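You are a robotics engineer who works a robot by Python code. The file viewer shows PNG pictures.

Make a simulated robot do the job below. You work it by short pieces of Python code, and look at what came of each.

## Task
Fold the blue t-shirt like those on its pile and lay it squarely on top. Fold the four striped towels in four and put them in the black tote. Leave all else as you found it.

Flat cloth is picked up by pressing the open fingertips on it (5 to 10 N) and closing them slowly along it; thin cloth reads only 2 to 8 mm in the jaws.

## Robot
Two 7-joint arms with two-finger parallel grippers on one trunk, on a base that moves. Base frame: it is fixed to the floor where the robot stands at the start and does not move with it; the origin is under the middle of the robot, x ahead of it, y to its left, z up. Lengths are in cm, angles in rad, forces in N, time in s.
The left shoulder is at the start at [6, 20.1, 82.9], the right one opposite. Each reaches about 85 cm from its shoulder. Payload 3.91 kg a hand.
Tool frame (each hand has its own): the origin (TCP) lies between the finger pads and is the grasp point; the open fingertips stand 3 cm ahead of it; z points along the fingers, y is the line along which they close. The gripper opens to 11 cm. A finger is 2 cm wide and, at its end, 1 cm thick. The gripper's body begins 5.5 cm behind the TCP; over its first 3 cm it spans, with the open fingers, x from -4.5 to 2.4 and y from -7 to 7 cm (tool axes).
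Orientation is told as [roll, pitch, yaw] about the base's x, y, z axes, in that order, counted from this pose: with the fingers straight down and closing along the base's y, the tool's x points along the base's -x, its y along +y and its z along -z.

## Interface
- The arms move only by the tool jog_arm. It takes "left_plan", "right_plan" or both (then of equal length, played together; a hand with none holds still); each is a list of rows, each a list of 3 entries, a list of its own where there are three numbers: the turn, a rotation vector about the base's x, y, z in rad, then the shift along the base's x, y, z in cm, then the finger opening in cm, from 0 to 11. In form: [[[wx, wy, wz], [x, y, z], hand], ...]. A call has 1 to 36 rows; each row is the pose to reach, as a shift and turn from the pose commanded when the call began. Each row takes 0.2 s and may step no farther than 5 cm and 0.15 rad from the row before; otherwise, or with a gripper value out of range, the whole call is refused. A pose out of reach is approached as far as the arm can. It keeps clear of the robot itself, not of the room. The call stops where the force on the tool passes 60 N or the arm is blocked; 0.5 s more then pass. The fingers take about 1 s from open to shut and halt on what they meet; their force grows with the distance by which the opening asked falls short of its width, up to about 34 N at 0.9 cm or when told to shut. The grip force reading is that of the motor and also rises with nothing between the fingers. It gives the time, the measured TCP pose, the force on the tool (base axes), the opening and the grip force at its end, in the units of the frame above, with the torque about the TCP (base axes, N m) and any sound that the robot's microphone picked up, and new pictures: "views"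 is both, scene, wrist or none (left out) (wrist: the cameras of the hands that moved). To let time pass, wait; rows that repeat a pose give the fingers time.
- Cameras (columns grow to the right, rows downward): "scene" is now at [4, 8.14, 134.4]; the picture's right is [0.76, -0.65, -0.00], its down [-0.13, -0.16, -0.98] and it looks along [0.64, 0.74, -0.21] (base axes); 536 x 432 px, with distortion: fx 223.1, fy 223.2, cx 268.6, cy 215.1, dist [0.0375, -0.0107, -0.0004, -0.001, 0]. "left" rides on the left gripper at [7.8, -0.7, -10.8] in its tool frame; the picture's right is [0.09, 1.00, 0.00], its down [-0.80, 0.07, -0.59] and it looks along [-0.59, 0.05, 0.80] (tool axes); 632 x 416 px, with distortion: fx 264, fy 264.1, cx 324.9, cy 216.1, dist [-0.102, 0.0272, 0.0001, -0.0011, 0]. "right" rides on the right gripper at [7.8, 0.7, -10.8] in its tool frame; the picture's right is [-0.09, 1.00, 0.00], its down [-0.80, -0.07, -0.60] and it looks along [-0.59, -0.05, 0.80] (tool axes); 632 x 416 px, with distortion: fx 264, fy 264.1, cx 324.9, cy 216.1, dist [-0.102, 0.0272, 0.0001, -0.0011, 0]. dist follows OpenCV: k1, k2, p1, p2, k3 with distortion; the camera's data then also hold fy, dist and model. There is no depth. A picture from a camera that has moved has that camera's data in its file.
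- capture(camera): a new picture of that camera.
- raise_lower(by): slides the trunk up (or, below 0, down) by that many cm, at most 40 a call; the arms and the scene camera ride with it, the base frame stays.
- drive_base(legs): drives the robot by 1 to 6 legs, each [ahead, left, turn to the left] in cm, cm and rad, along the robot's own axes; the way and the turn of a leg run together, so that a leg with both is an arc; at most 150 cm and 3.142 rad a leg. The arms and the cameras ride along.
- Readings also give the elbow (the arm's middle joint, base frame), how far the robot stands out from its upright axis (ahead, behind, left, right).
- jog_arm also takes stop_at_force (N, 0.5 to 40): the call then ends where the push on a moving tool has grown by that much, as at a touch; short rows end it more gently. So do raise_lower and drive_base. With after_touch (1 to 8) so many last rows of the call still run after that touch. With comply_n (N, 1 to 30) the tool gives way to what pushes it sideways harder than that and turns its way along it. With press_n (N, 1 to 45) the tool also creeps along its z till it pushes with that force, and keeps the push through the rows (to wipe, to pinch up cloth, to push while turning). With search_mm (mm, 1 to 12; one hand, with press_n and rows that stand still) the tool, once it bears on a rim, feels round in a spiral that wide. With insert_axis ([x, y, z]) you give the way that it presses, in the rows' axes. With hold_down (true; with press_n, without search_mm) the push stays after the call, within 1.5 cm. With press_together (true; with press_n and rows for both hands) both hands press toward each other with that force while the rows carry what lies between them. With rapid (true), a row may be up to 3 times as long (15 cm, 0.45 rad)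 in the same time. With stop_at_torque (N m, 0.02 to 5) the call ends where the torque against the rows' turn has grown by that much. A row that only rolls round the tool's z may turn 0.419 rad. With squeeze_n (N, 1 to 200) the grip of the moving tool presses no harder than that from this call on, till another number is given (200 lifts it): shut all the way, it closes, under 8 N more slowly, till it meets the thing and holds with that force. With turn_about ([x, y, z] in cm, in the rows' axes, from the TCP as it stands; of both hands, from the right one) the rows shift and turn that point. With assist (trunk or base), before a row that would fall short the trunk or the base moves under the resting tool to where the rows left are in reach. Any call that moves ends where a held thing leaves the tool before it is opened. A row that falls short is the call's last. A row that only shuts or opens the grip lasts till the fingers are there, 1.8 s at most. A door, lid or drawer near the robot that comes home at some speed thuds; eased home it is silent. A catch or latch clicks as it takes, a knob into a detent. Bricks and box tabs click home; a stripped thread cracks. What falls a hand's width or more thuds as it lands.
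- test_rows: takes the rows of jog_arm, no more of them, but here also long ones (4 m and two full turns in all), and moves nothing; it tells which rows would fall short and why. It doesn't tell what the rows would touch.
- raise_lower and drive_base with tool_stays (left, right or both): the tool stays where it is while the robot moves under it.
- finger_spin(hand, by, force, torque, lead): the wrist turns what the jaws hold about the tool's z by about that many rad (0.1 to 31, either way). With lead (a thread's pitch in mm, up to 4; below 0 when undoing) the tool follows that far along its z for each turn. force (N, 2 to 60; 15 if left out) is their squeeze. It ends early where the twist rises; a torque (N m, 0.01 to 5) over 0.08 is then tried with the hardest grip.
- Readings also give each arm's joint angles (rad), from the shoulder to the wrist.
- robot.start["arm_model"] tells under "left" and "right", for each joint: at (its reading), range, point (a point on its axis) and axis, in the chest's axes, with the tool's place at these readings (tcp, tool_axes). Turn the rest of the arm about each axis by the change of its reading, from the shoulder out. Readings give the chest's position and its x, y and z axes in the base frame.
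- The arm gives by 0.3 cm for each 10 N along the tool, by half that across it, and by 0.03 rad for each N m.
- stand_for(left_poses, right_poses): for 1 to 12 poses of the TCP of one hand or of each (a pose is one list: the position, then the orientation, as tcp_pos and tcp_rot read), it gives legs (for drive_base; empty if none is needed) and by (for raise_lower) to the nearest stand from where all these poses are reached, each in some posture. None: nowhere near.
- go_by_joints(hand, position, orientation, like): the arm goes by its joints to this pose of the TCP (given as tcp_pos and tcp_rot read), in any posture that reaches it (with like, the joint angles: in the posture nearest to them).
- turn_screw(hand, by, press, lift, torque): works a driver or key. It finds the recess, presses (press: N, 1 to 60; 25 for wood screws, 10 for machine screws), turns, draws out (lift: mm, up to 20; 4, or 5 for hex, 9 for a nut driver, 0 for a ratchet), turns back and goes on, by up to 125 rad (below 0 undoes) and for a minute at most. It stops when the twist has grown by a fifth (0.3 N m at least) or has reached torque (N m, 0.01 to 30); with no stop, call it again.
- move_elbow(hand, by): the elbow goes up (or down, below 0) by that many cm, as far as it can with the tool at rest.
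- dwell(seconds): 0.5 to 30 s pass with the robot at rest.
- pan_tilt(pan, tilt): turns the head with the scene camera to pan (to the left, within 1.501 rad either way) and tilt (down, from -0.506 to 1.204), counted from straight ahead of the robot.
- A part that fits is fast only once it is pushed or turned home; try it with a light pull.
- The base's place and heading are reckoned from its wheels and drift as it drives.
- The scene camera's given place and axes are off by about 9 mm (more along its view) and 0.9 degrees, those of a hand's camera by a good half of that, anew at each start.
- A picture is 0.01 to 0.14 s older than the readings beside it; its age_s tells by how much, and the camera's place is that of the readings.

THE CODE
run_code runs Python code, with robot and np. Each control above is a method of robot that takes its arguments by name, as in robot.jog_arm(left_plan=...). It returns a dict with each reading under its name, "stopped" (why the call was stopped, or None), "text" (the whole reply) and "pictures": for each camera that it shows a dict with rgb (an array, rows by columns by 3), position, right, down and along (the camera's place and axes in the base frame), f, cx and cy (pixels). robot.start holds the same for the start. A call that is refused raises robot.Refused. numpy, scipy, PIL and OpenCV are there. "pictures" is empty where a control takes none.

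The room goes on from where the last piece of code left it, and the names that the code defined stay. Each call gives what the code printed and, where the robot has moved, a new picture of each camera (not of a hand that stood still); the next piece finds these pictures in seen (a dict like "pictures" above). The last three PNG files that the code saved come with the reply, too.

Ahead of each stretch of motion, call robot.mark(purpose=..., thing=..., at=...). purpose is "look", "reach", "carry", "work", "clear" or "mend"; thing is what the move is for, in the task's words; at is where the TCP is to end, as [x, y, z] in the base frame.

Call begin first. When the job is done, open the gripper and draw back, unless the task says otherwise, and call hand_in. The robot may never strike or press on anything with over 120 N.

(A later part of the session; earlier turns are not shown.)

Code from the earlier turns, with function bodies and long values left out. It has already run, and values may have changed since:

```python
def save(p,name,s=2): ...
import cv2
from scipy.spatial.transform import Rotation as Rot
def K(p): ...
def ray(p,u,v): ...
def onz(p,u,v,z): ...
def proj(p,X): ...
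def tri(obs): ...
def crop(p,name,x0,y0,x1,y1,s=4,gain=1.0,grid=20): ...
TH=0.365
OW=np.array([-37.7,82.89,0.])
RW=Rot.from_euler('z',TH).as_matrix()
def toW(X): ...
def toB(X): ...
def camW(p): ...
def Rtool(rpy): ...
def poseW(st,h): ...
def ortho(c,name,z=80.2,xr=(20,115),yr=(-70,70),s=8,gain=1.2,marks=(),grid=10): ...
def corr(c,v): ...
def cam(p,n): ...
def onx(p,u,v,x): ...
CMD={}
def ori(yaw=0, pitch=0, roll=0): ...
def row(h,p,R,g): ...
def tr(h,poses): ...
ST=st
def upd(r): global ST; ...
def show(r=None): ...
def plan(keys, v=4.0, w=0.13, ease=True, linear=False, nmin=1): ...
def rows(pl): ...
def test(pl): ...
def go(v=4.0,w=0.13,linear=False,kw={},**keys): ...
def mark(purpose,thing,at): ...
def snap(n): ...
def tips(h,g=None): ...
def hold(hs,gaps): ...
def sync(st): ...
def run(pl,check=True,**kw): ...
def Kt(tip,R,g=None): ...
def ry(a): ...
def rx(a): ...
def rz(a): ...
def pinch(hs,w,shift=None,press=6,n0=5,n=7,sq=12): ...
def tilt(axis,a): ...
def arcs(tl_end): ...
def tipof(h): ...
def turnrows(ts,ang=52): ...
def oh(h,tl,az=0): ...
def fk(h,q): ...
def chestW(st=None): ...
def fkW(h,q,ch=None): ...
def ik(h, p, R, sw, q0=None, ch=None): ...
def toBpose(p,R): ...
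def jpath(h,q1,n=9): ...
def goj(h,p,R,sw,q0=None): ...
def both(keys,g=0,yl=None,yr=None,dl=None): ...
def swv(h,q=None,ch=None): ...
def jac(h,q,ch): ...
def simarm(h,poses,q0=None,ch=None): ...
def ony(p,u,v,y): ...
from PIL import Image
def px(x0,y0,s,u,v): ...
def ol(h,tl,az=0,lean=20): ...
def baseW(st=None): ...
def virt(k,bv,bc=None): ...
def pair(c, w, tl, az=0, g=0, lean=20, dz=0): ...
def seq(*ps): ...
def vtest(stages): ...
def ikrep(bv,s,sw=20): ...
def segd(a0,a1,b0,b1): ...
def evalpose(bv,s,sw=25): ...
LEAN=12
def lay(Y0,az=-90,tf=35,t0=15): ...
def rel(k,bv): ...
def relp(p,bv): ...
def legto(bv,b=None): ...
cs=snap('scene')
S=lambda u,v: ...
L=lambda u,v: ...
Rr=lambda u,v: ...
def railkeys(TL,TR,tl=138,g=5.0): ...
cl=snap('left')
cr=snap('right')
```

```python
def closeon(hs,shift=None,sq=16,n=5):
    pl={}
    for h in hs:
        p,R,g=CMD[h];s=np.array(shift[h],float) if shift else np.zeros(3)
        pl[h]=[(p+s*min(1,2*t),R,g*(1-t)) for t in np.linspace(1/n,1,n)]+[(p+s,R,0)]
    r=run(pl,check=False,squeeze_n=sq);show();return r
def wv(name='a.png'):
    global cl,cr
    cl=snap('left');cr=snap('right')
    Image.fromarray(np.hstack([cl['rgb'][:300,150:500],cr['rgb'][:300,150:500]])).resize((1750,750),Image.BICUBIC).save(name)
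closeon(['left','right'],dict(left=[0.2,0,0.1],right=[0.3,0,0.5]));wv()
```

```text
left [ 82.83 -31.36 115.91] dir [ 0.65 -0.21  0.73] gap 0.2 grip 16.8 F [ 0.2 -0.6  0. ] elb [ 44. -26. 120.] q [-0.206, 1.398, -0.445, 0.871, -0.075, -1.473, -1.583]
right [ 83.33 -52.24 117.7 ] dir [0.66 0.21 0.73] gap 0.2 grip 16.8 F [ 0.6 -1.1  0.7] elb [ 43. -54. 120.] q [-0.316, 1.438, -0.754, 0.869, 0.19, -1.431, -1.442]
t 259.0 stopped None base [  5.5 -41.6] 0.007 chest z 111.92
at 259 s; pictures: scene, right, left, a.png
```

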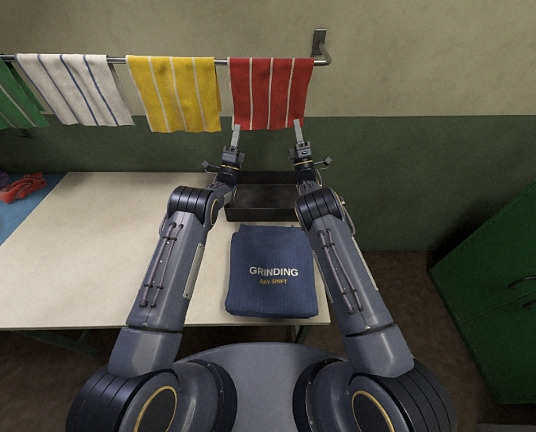

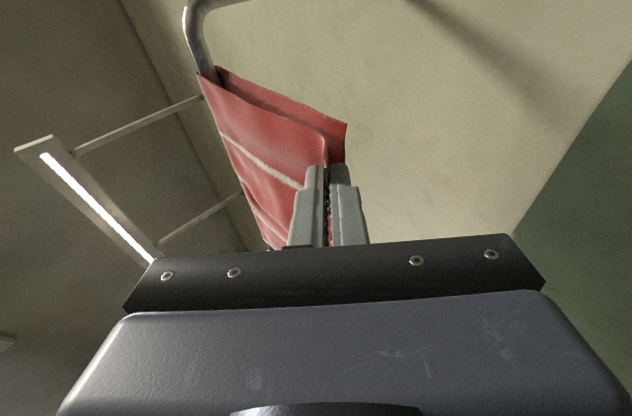

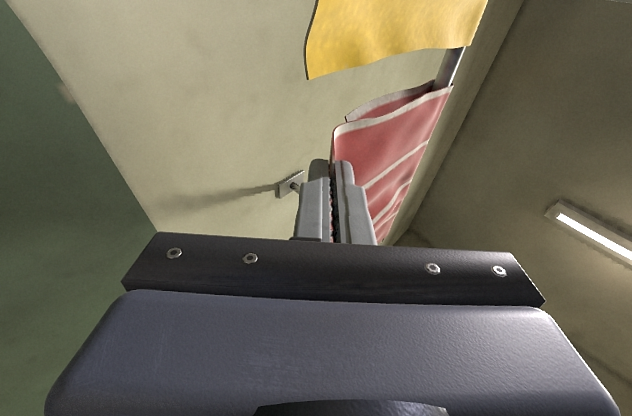

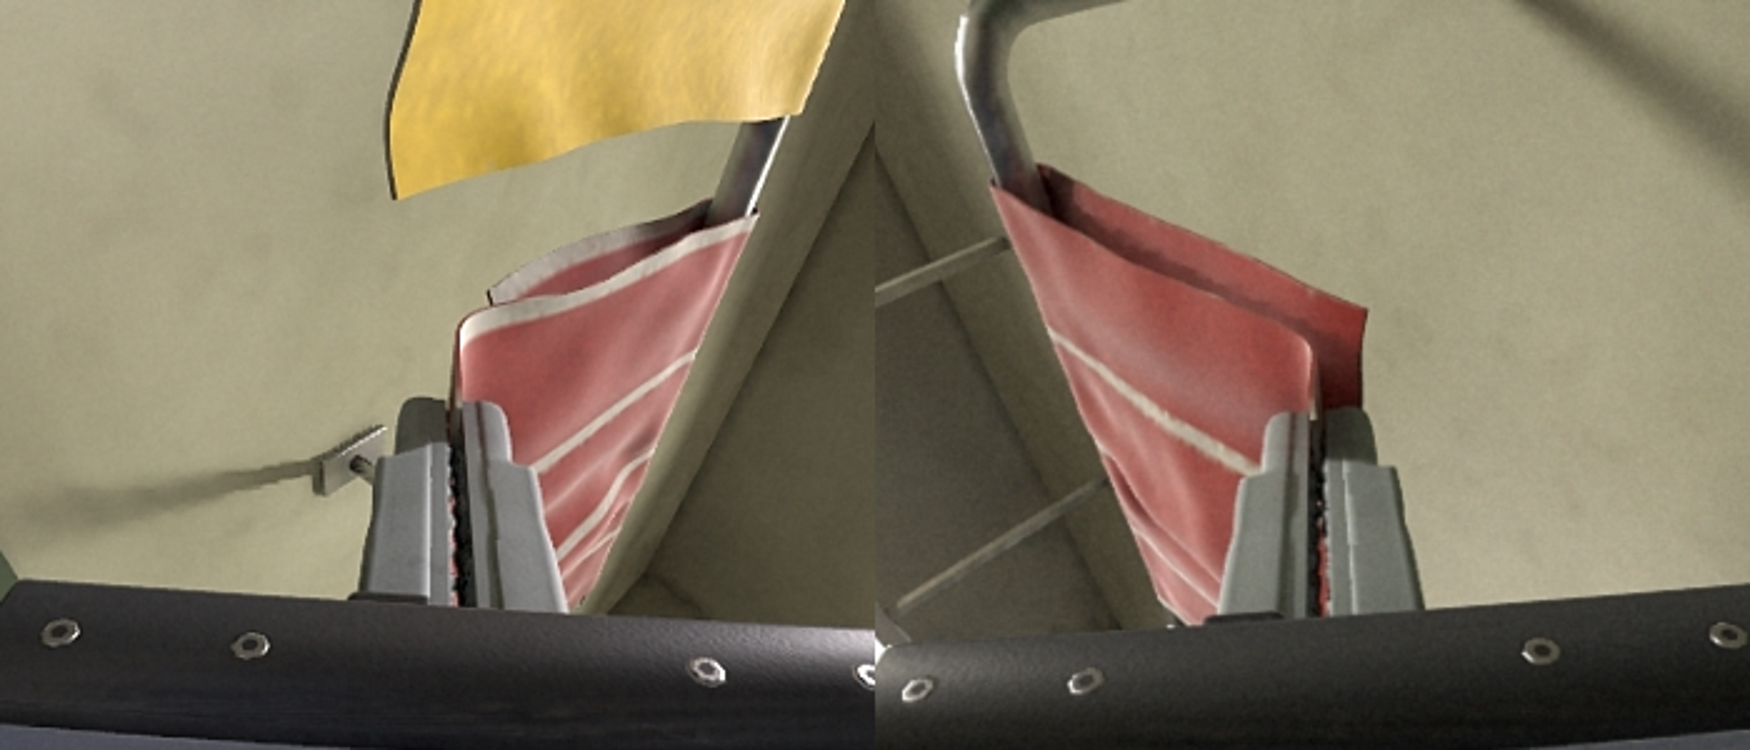

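```python
TL,TR=tipof('left'),tipof('right');WD=np.linalg.norm(TL-TR)-0.1;Yc=(TL[1]+TR[1])/2;print(WD,Yc)
mark('carry','red striped towel',[40.4,5,120])
s=seq(*[pair([x,Yc,z],WD,t,lean=LEAN,dz=dz) for x,z,t,dz in[(78,121,123,-1.3),(66,126,95,-0.5),(56,128,60,0),(48,127,20,0)]])
pl=plan(s,3.0,0.12);print(len(pl['left']),test(pl))
run(pl);show()
```

```text
19.590555922233644 -41.804055915811574
20 every row is in reach
left [ 46.93 -31.39 129.77] dir [ 0.33 -0.2  -0.92] gap 0.2 grip 17.6 F [ 0.4 -0.1  0. ] elb [  9. -22. 146.] q [-1.74, 0.372, -1.567, 1.531, 0.182, 1.3, -1.463]
right [ 46.99 -52.2  129.82] dir [ 0.34  0.2  -0.92] gap 0.2 grip 16.9 F [-0.4 -0.2  0.1] elb [  9. -58. 145.] q [-1.738, 0.476, -1.686, 1.536, 0.316, 1.319, -1.569]
t 264.1 stopped None base [  5.5 -41.6] 0.007 chest z 111.94
at 264 s; pictures: scene, right, left
```

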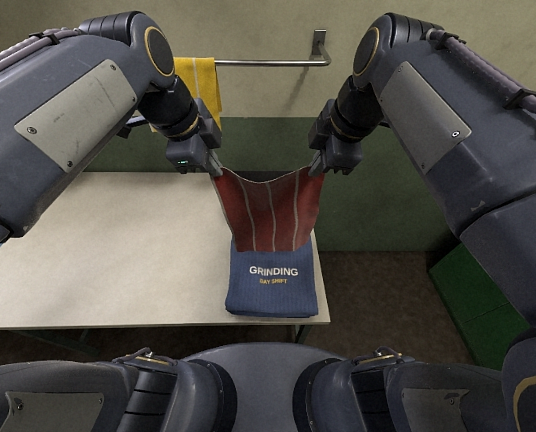

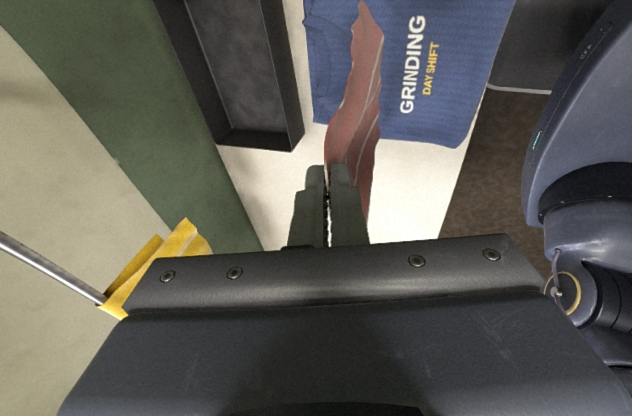

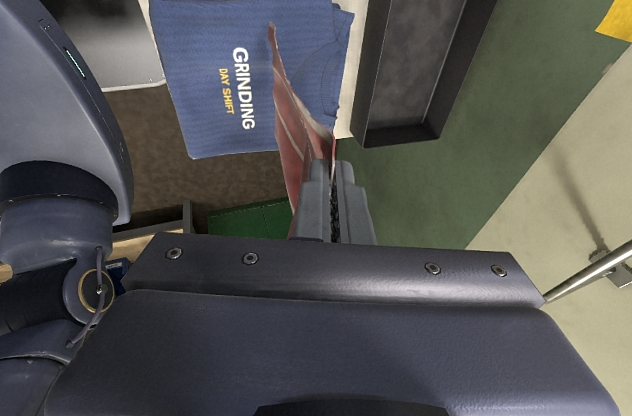

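```python
cl=snap('left');cr=snap('right');cs=snap('scene')
crop(cs,'a.png',195,150,345,270,7,gain=1.5)
crop(cl,'b.png',150,0,410,180,5,gain=1.8)
crop(cr,'c.png',240,0,500,180,5,gain=1.8)
WD=20.2
def lay(Y0,az=-90,tf=38,t0=20):
    s=np.sign(az);Xc=40.4
    return seq(*[pair([Xc,Y0+dy*s,z],WD,t,az,lean=LEAN) for dy,z,t in[(-3,119,t0),(10,108,t0),(24,95,t0),(13,91,(t0+tf)/2),(2,83,tf),(-2,86,tf)]])
for th in(-50,-60):
    print('heading',th)
    for xb in(0,4,8):
        line=''
        for dy in(21,24,27,30,33,36):
            t=vtest([((xb,dy,th),lay(0))]);ok='every row is in reach' in t
            line+=' ok ' if ok else ' '+t[0]+t[t.find('row ')+4]+' '
        print('%4d'%xb,line)
```

```text
heading -50
   0  l5  l5  ok  l3  l3  l3 
   4  r6  r6  l5  ok  l3  l3 
   8  r5  r5  r6  ok  ok  l3 
heading -60
   0  l6  l5  l5  ok  l5  l3 
   4  l6  r6  l5  l5  ok  l6 
   8  r5  r6  r6  ok  ok  ok
at 269 s; pictures: scene, a.png, b.png, c.png
```

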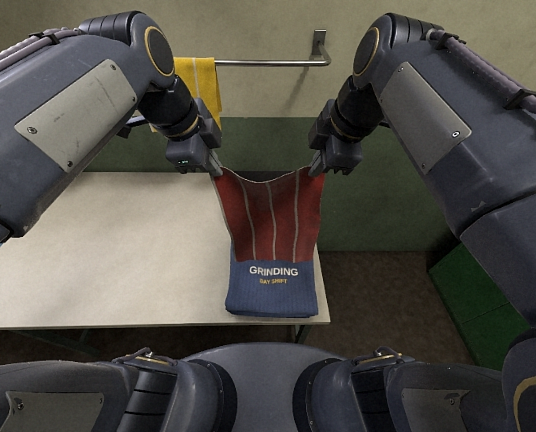

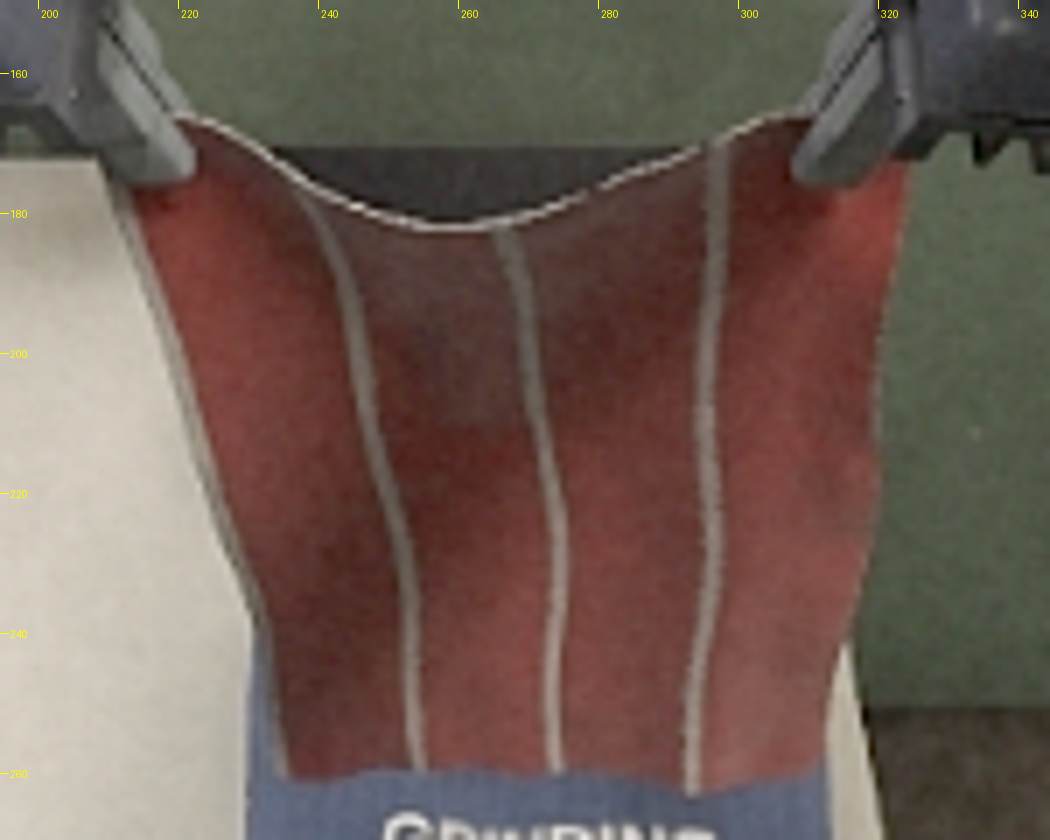

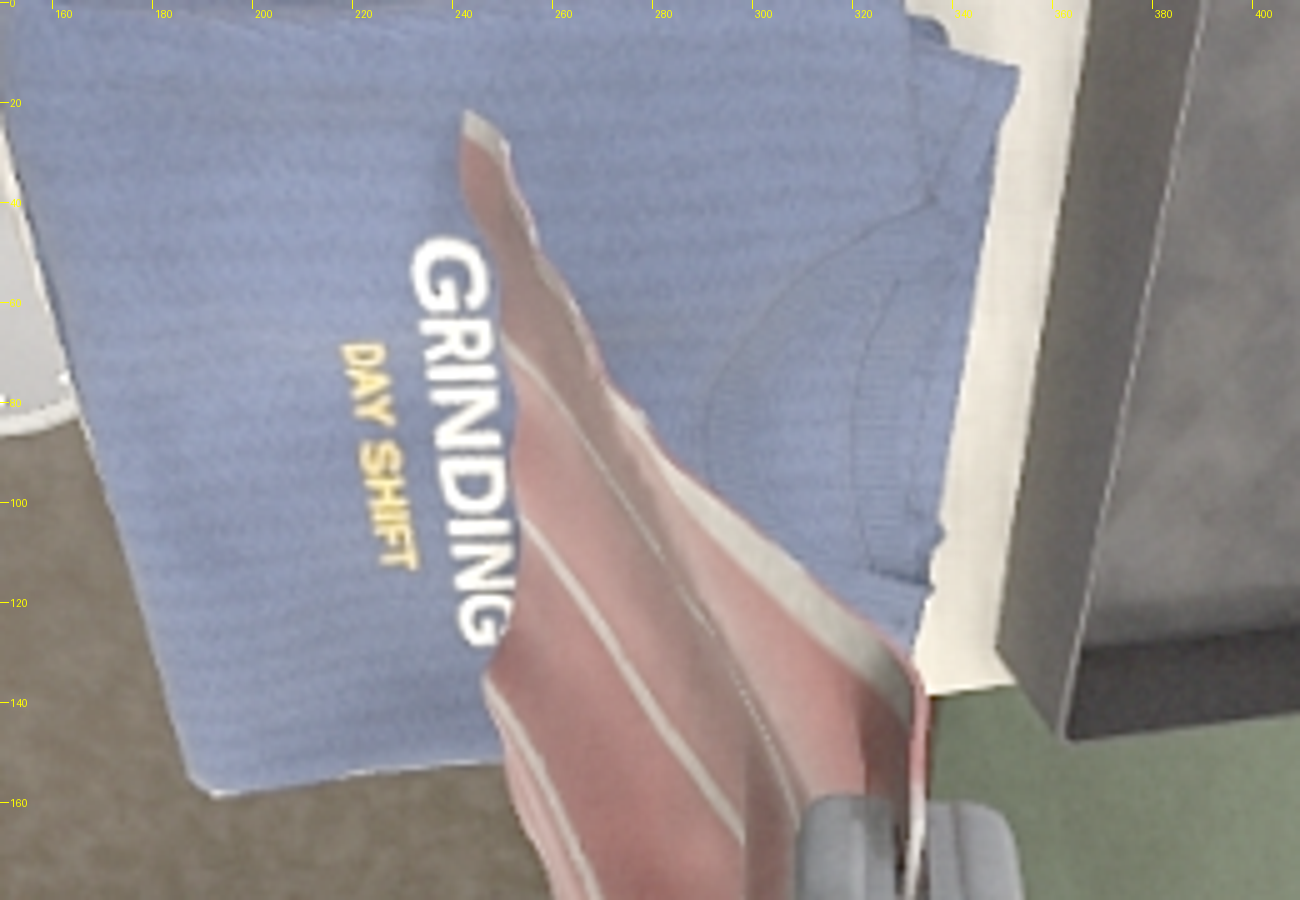

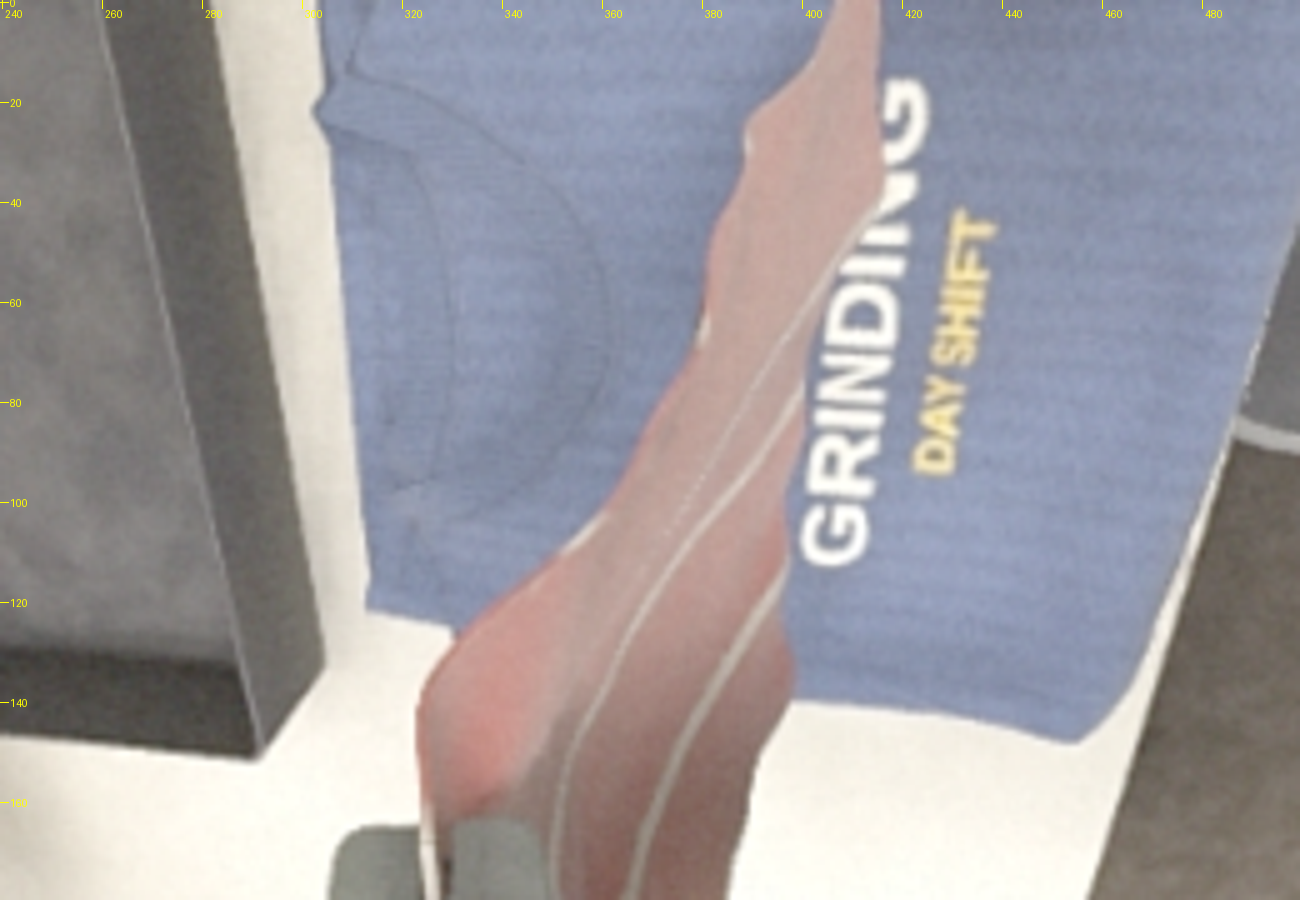

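```python
L=lambda u,v:(cl,*px(150,0,5,u,v));Rr=lambda u,v:(cr,*px(240,0,5,u,v));S=lambda u,v:(cs,*px(195,150,7,u,v))
print('tote bottom',onz(*L(998,650),80).round(1),onz(*Rr(325,662),80).round(1),'rim',onz(*L(1063,743),89.2).round(1),onz(*Rr(260,762),89.2).round(1))
print('towel',tri([S(276,778),L(466,110)]),tri([S(692,796),L(483,678),Rr(790,565)]))
print(vtest([((4,30,-60),lay(0))]));print(vtest([((8,27,-60),lay(0))]))
for th in(-60,-68):
    print('heading',th)
    for xb in(8,11,14):
        line=''
        for dy in(27,30,33,36,39):
            t=vtest([((xb,dy,th),lay(0))]);ok='every row is in reach' in t
            line+=' ok ' if ok else ' '+t[0]+t[t.find('row ')+4]+' '
        print('%4d'%xb,line)
```

```text
tote bottom [ 73.1 -59.   80. ] [ 73.4 -24.7  80. ] rim [ 72.8 -58.8  89.2] [ 73.2 -24.4  89.2]
towel (array([ 47.01673788, -31.4249552 ,  91.2025845 ]), [0.03629605026986737, 0.03629605026985959]) (array([ 44.48206186, -46.14514582, 100.45151714]), [4.516304127730242, 1.0958277229826516, 3.816083718438777])
left hand would fall short: row 5 (row 5: the arm would meet the other arm; short by 1.3 cm and 0.017 rad; another posture of the arm reaches the last pose; with assist the robot looks for a place from which the rows are in reach)
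right hand would fall short: row 6 (row 6: the arm would meet the robot's body; short by 1.3 cm and 0.0 rad; the last pose is in reach with the trunk moved by -5.0 cm; with assist the robot looks for a place from which the rows are in reach)
heading -60
   8  r6  ok  ok  ok  l3 
  11  r6  ok  ok  ok  ok 
  14  r5  r6  ok  ok  ok 
heading -68
   8  r6  l6  ok  ok  ok 
  11  r6  ok  ok  ok  ok 
  14  r5  r6  ok  ok  ok
at 269 s; pictures: scene
```

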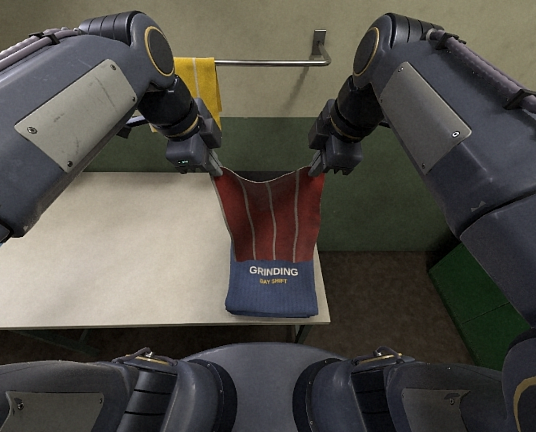

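```python
Y0=-2.0
BF=np.array([10.5,Y0+34.5,-63.]);print(legto(BF))
r=upd(robot.drive_base(legs=[legto(BF)]));show()
cs=snap('scene');cl=snap('left');cr=snap('right')
Image.fromarray(cs['rgb']).resize((1072,864),Image.LANCZOS).save('s.png')
ortho(cs,'o.png',z=80,xr=(15,110),yr=(-70,45),s=9);
```

```text
[-36.06337387209097, 69.36671150698355, -1.1065574287564277]
left [ 38.74  -0.43 129.78] dir [-0.02 -0.39 -0.92] gap 0.2 grip 17.2 F [-0.4 -0.1 -0.1] elb [ 29.  37. 146.] q [-1.738, 0.374, -1.567, 1.531, 0.182, 1.299, -1.461]
right [ 20.43 -10.33 129.82] dir [ 0.34 -0.2  -0.92] gap 0.2 grip 16.7 F [0. 0. 0.] elb [ -3.  20. 145.] q [-1.742, 0.476, -1.689, 1.538, 0.314, 1.319, -1.569]
t 273.4 stopped None base [ 9.9 31.2] -1.067 chest z 111.94
  ! cut short: leg 1
at 274 s; pictures: scene, right, left, s.png, o.png
```

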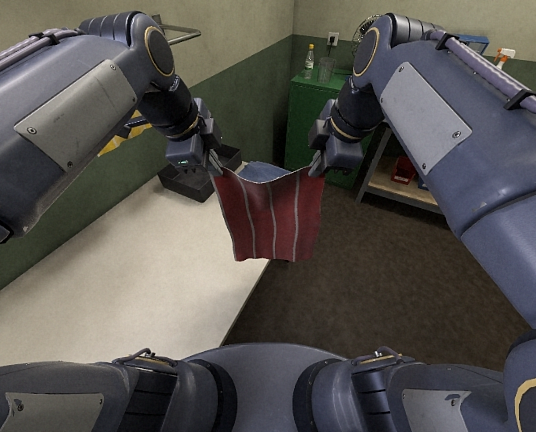

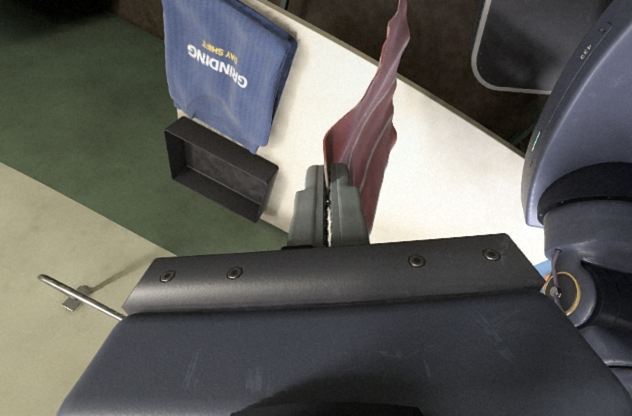

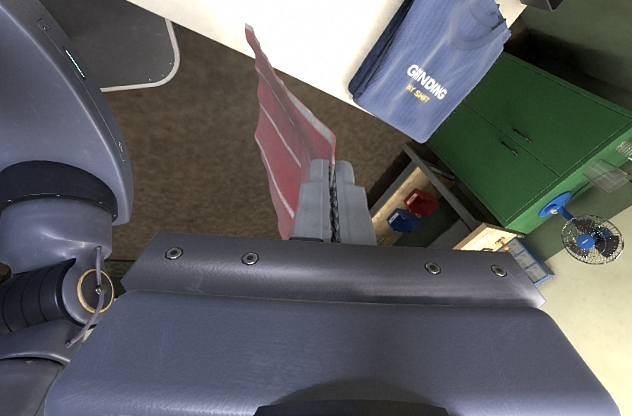

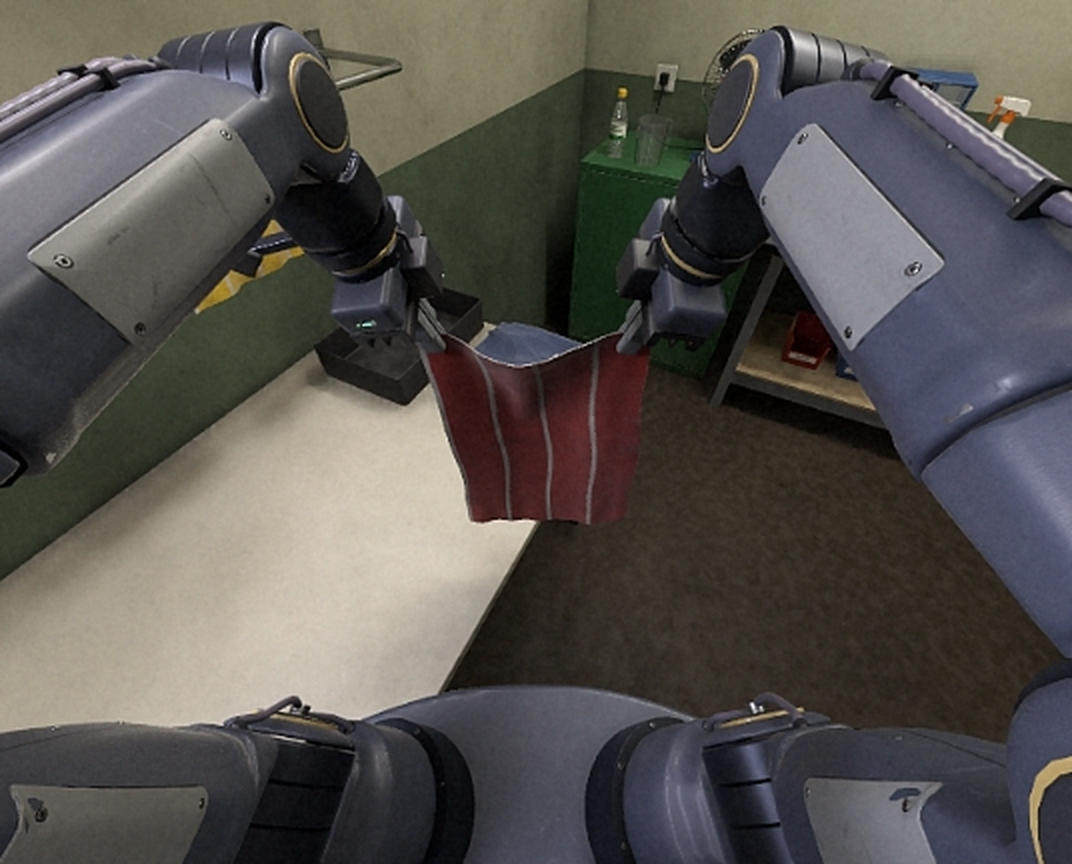

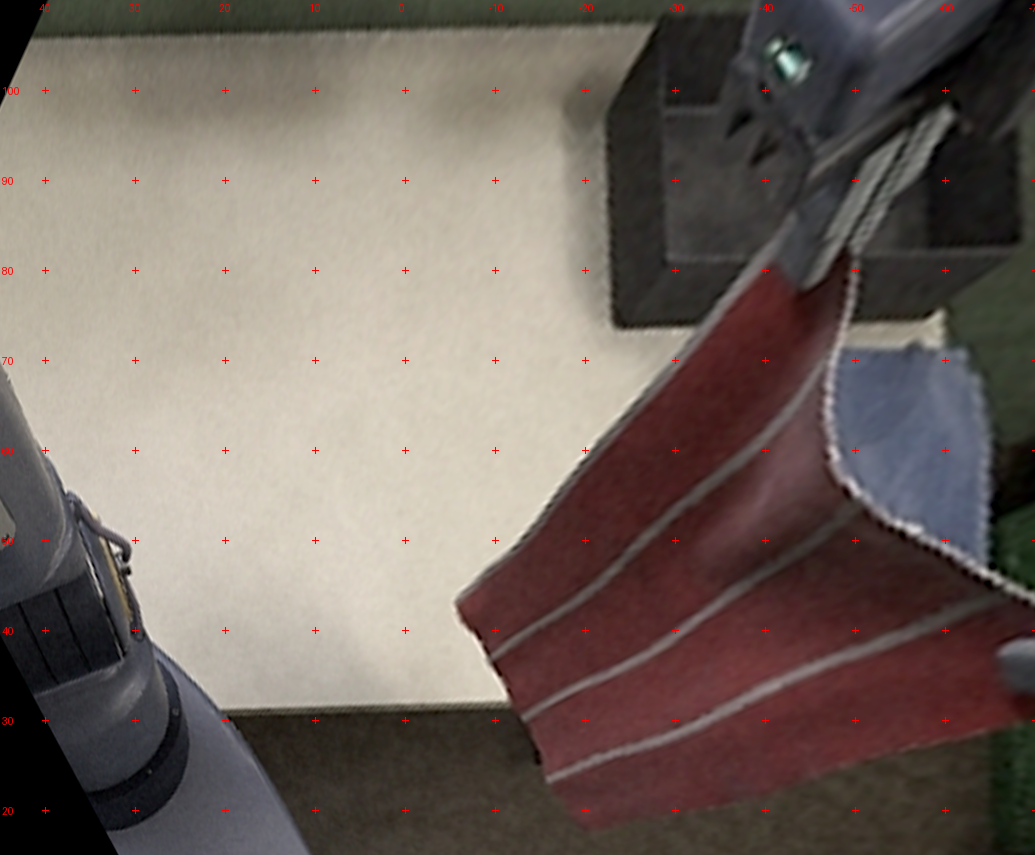

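```python
print(r['text'])
def edgefit(c,yr,x0=31.4,half=4,z=80.0):
    # table's near top edge: strongest dark->bright step along X, per Y
    ys=np.arange(yr[0],yr[1],1.0);xs=np.arange(x0-half,x0+half,0.05);g=np.asarray(c['rgb']).astype(np.float32).mean(2);P=[]
    for y in ys:
        uv=proj(c,np.stack([xs,np.full(len(xs),y),np.full(len(xs),z)],1)).astype(np.float32)
        if uv.min()<1 or uv[:,0].max()>g.shape[1]-2 or uv[:,1].max()>g.shape[0]-2: continue
        v=cv2.remap(g,uv[None,:,0],uv[None,:,1],cv2.INTER_LINEAR)[0];top=np.median(v[-25:])
        if top<110: continue
        low=np.where(v<top*0.78)[0]
        if len(low): P.append((y,xs[low[-1]]))
    P=np.array(P)
    if len(P)<4: return None
    k=np.ones(len(P),bool)
    for _ in range(4):
        a=np.polyfit(P[k,0],P[k,1],1);e=P[:,1]-np.polyval(a,P[:,0]);k=np.abs(e)<max(0.15,2*np.median(np.abs(e)))
    return a.round(4),int(k.sum()),round(float(e[k].std()),2)
print(edgefit(cs,(-9,19)),edgefit(cl,(-25,25)),edgefit(cr,(-28,10)))
```

```text
time: 273.4
left_tcp_pos: [-1.36, 96.32, 129.78]
left_tcp_rot: [0.353, -0.192, -2.351]
left_force: [-0.3, -0.2, -0.1]
left_wrist_torque: [0.02, -0.02, 0.04]
left_finger_gap: 0.2
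left_grip_force: 17.2
left_joint angles: [-1.738, 0.374, -1.567, 1.531, 0.182, 1.299, -1.461]
left_elbow: [-24.01, 127.7, 145.7]
right_tcp_pos: [-14.93, 80.53, 129.82]
right_tcp_rot: [-0.358, -0.19, 0.93]
right_force: [0.0, 0.0, 0.0]
right_wrist_torque: [-0.04, 0.02, 0.0]
right_finger_gap: 0.2
right_grip_force: 16.7
right_joint angles: [-1.742, 0.476, -1.689, 1.538, 0.314, 1.319, -1.569]
right_elbow: [-47.5, 101.0, 145.4]
trunk travel left (down, up): [-56.4, 2.6]
robot x, y, heading: [-39.64, 115.57, -0.702]
stands out: [45.0, 29.0, 29.0, 29.0]
chest position: [-39.56, 115.33, 111.94]
chest axes: [[0.7611, -0.6487, -0.0012], [0.6487, 0.7611, 0.0002], [0.0008, -0.0009, 1.0]]
head pan, tilt: [-0.002, 0.852]
stops so far: 1
cut short: leg 1
(array([-2.77000e-02,  3.18728e+01]), 28, 0.04) (array([-2.8400e-02,  3.2001e+01]), 27, 0.03) (array([-2.75000e-02,  3.19624e+01]), 31, 0.03)
at 274 s; pictures: none, as the robot has not moved
```

```python
print(OW,TH,RW)
crop(cl,'b.png',150,100,310,240,6,gain=1.6)
```

```text
[-37.7   82.89   0.  ] 0.365 [[ 0.93412376 -0.35694929  0.        ]
 [ 0.35694929  0.93412376  0.        ]
 [ 0.          0.          1.        ]]
at 274 s; pictures: b.png
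```

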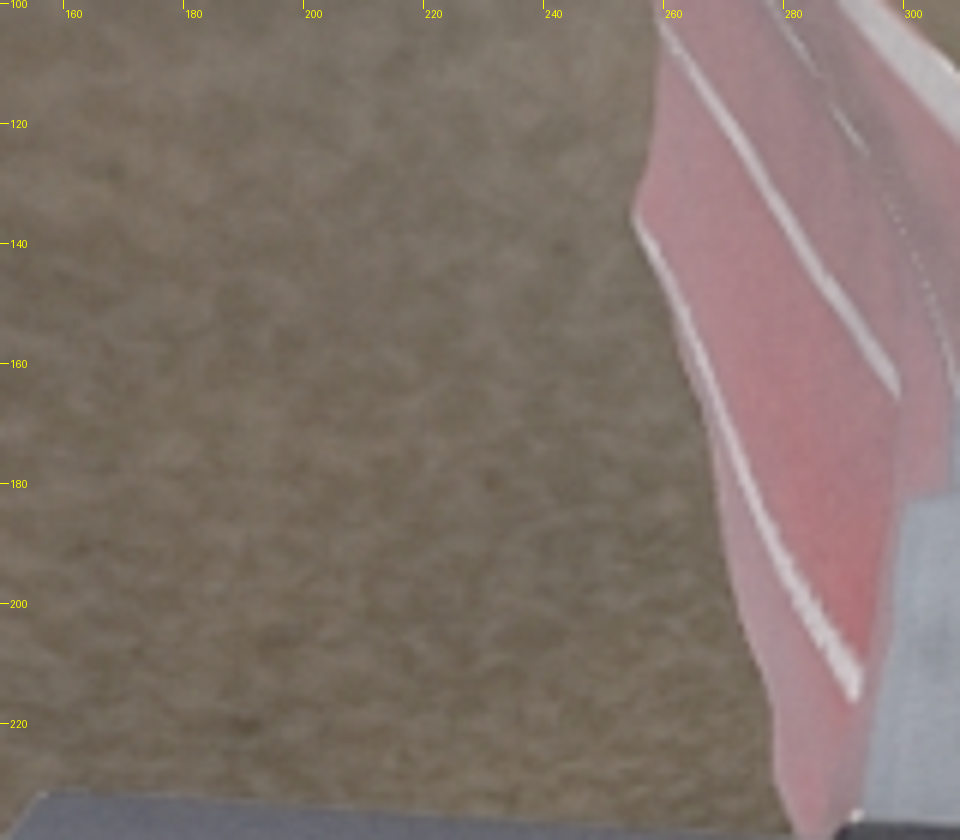

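```python
def rereg(a,Pold=None,Ynew=None):
    # a: edge X=a[0]*Y+a[1] in the present W; Pold: a point whose Y is to read Ynew (else the base keeps its Y)
    global OW,TH,RW
    if Pold is None: b=baseW();Pold=np.array([b[0],b[1],0]);Ynew=b[1]
    E=toB([a[1],0,0]);P=toB(Pold);TH=TH-np.arctan(a[0]);RW=Rot.from_euler('z',TH).as_matrix()
    ex,ey=RW[:,0],RW[:,1];OW=ex*(E@ex-31.4)+ey*(P@ey-Ynew);OW[2]=0
    sync(ST);print('base now',baseW().round(1))
P1=onz(cs,202.5,202.3,80);P2=onz(cr,258,221.5,80);print(P1,P2)
rereg([-0.0278,31.95],(P1+P2)/2,-24.6)
cs=snap('scene');cr=snap('right');print(edgefit(cs,(-9,19)),edgefit(cr,(-28,10)),onz(cs,202.5,202.3,80))
print(test(plan(lay(Y0))))
```

```text
[ 73.64142644 -23.34163276  80.        ] [111.54545097 -23.98916359  80.        ]
base now [ 10.2  32.6 -62.7]
(array([5.00000e-04, 3.13158e+01]), 27, 0.04) (array([1.50000e-03, 3.14181e+01]), 32, 0.03) [ 72.43039866 -23.74592136  80.        ]
every row is in reach
at 276 s; pictures: scene
```

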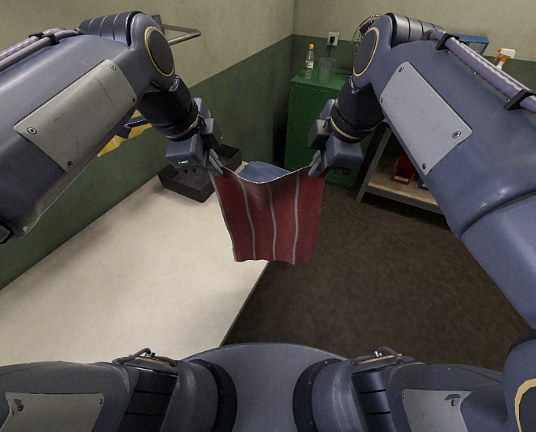

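```python
mark('work','red striped towel',[40.4,-26,99])
XC=40.3;WD=20.2
def LP(y,z,t,g=0,dx=0,az=-90,w=None): return pair([XC+dx,y,z],w or WD,t,az,g=g,lean=LEAN)
s=seq(LP(Y0+7,120,15),LP(Y0+2,115.5,15),LP(Y0-8,109.5,17),LP(Y0-24,96.5,20))
pl=plan(s,2.6,0.1);print(len(pl['left']),test(pl))
run(pl);show()
cs=snap('scene');cl=snap('left');cr=snap('right')
ortho(cs,'o.png',z=80.2,xr=(20,65),yr=(-35,15),s=18,grid=5);
```

```text
25 every row is in reach
left [ 51.04 -24.92  99.17] dir [-0.21 -0.33 -0.92] gap 0.2 grip 16.9 F [-0.1 -0.1 -0.2] elb [ 39.   7. 127.] q [-0.361, 1.201, -0.796, 0.824, 0.801, 1.133, -2.339]
right [ 29.57 -24.94  99.25] dir [ 0.21 -0.33 -0.92] gap 0.2 grip 17.9 F [0.2 0.2 0. ] elb [ 10.   1. 137.] q [-0.574, 0.859, -0.482, 1.515, -0.086, 0.511, -0.84]
t 282.6 stopped None base [10.2 32.6] -1.095 chest z 111.86
at 283 s; pictures: scene, right, left, o.png
```

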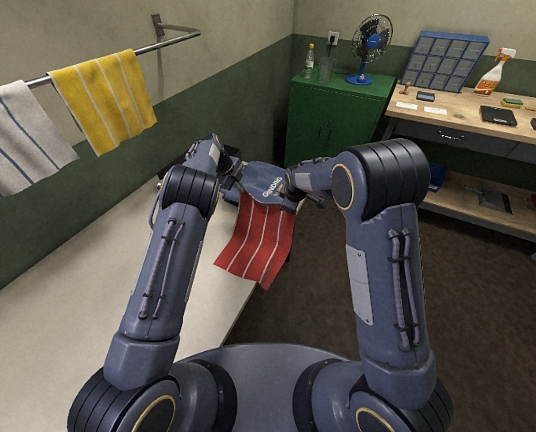

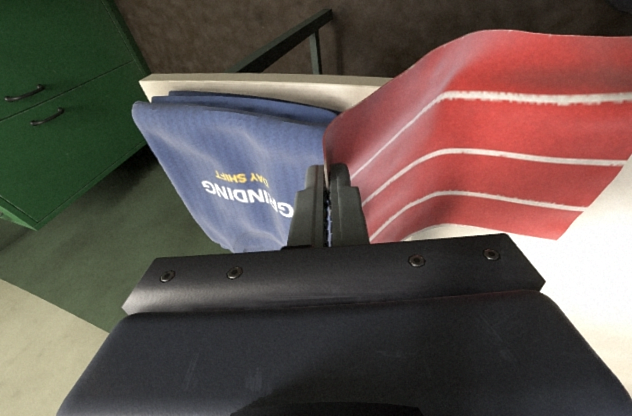

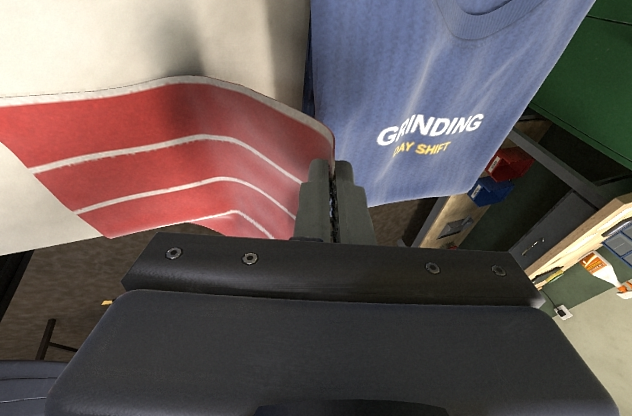

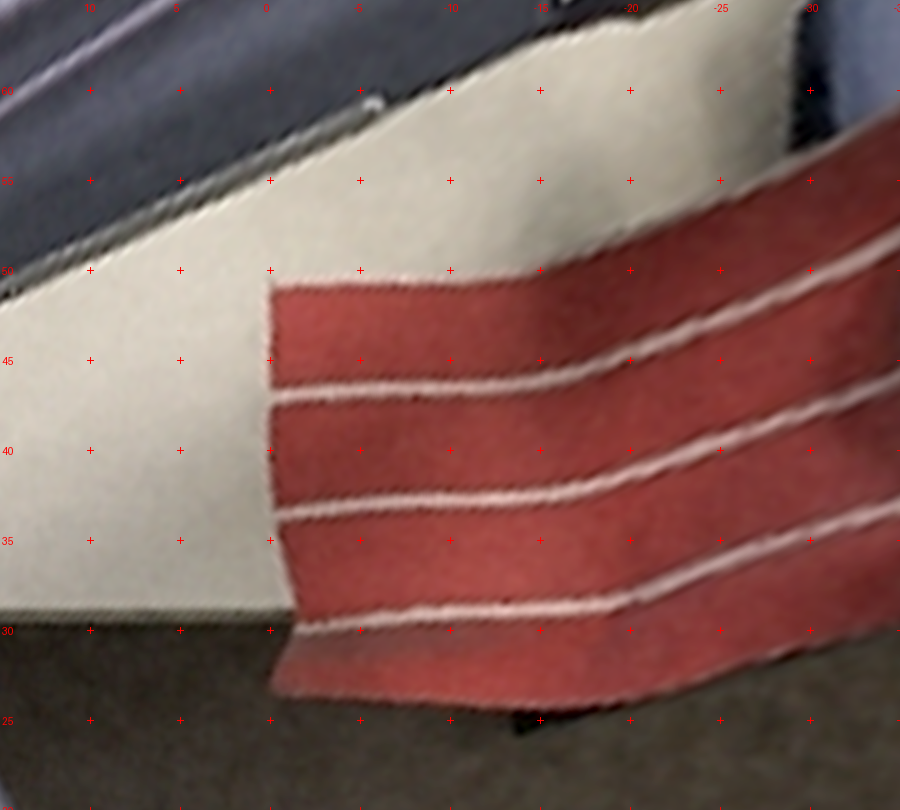

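```python
crop(cs,'a.png',200,185,310,300,8)
Image.fromarray(cl['rgb'][40:260,0:350]).resize((1400,880),Image.BICUBIC).save('b.png')
print(tri([(cs,266,289.7),(cl,110,237.7)]))
print('far corner',onz(cs,213.5,264.5,80.2),onz(cr,556,239.5,80.2))
ortho(cr,'o.png',z=80.2,xr=(20,65),yr=(-35,15),s=18,grid=5);
```

```text
(array([27.46848807, -0.67438693, 77.51745597]), [0.6313073330263131, 0.6313073330263128])
far corner [48.45359718  0.22357144 80.2       ] [48.75114705 -0.72205636 80.2       ]
at 283 s; pictures: a.png, b.png, o.png
```

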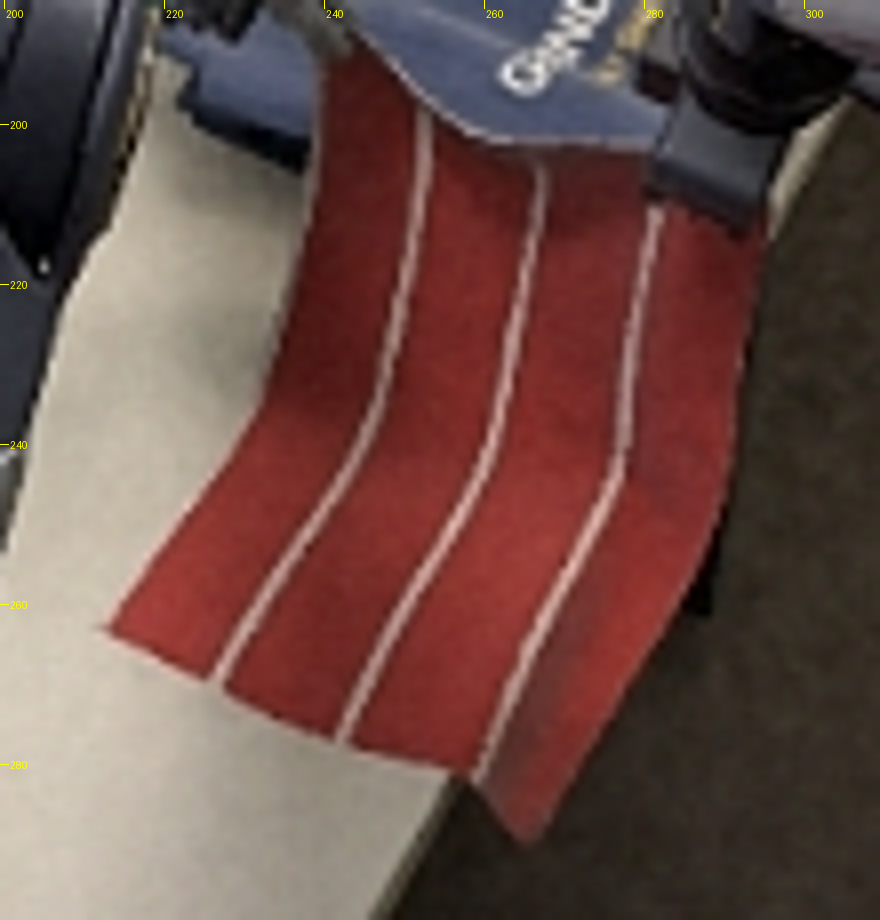

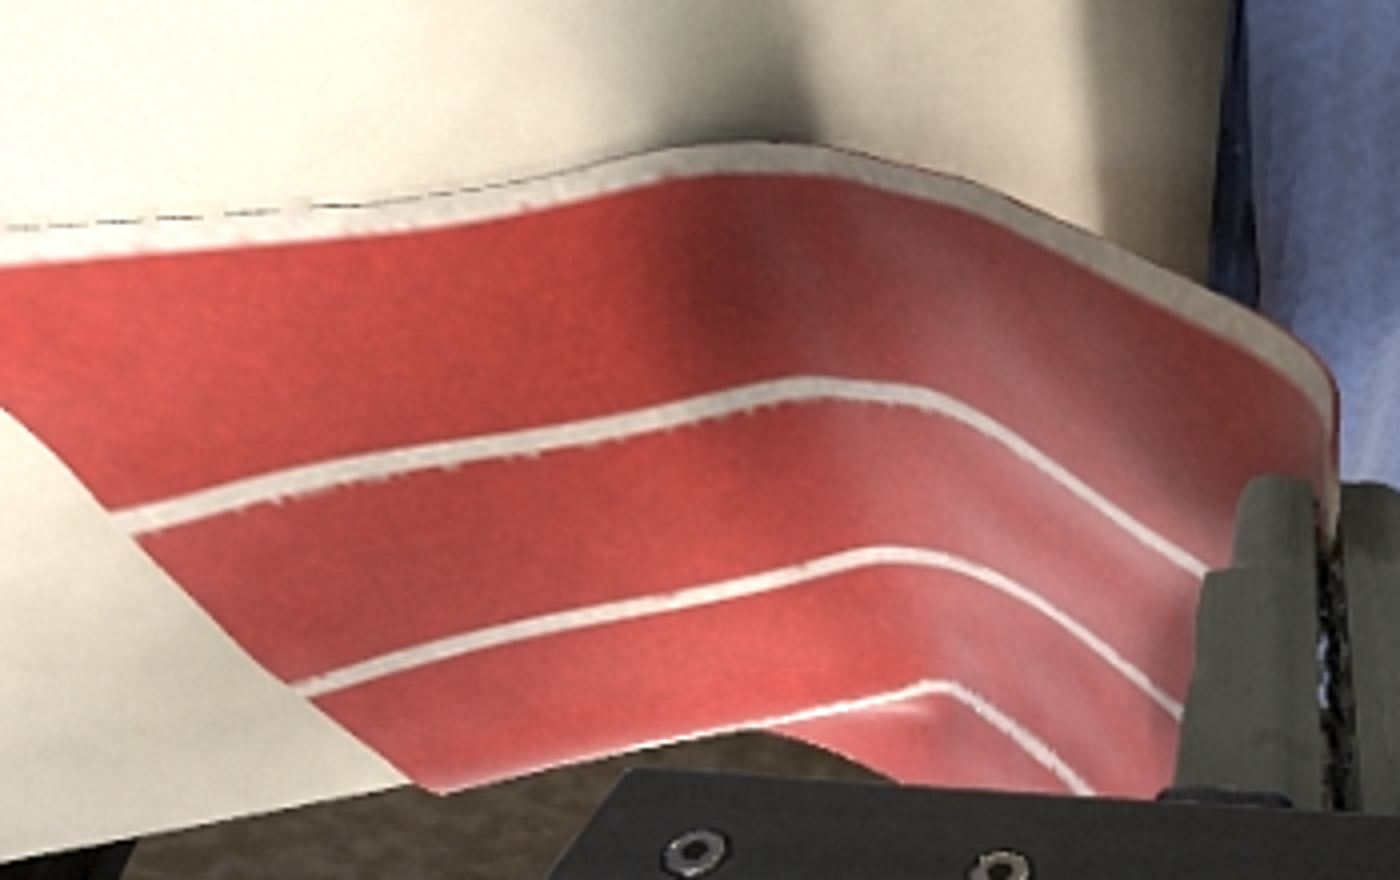

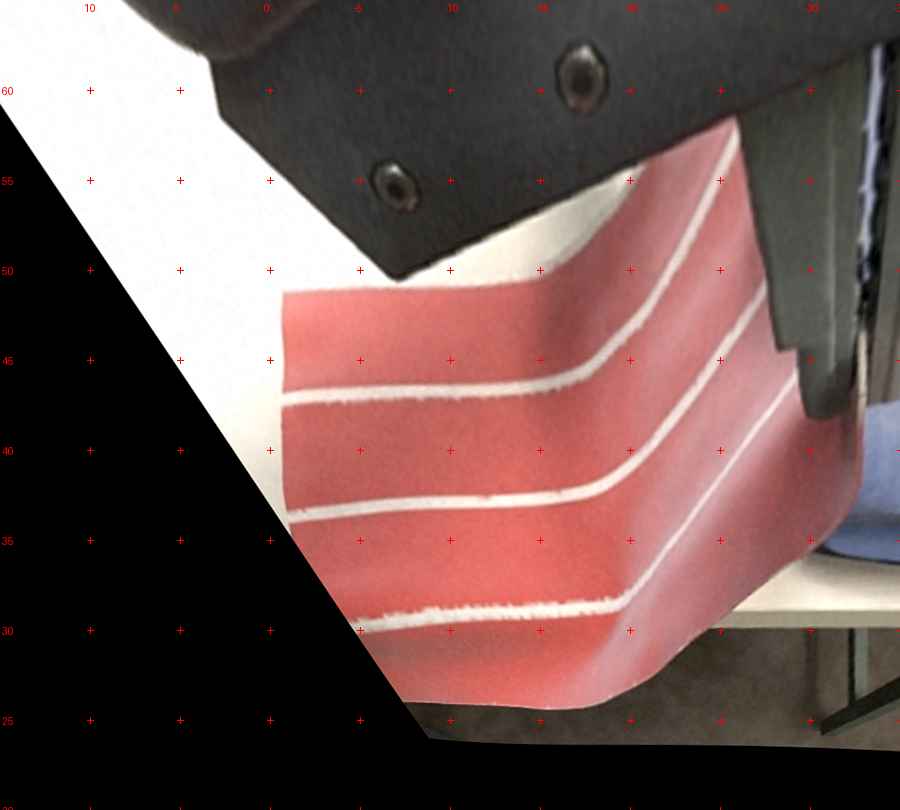

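```python
mark('work','red striped towel',[37.4,-1,85])
s=seq(LP(-19,96.8,22,dx=-1),LP(-11,93.3,30,dx=-2.2),LP(-5.5,87.3,38,dx=-2.8),LP(-2.9,82.8,42,dx=-2.8,w=20.0))
pl=plan(s,2.4,0.1);print(len(pl['left']),test(pl))
run(pl);show()
cs=snap('scene');cl=snap('left');cr=snap('right')
ortho(cs,'o.png',z=80.4,xr=(20,65),yr=(-35,15),s=18,grid=5);
```

```text
15 every row is in reach
left [48.19 -0.91 85.04] dir [-0.21 -0.65 -0.73] gap 0.2 grip 16.9 F [-0.1 -0.3  0. ] elb [ 63.  32. 122.] q [0.853, 0.983, 0.588, 2.037, 0.225, -0.129, -3.03]
right [26.94 -0.92 85.01] dir [ 0.21 -0.65 -0.73] gap 0.2 grip 17.3 F [-0.3 -0.3  0.3] elb [ 23.  32. 124.] q [-1.573, 1.555, -0.737, 2.166, 0.321, -0.23, -0.195]
t 286.5 stopped None base [10.2 32.6] -1.095 chest z 111.98
at 287 s; pictures: scene, right, left, o.png
```

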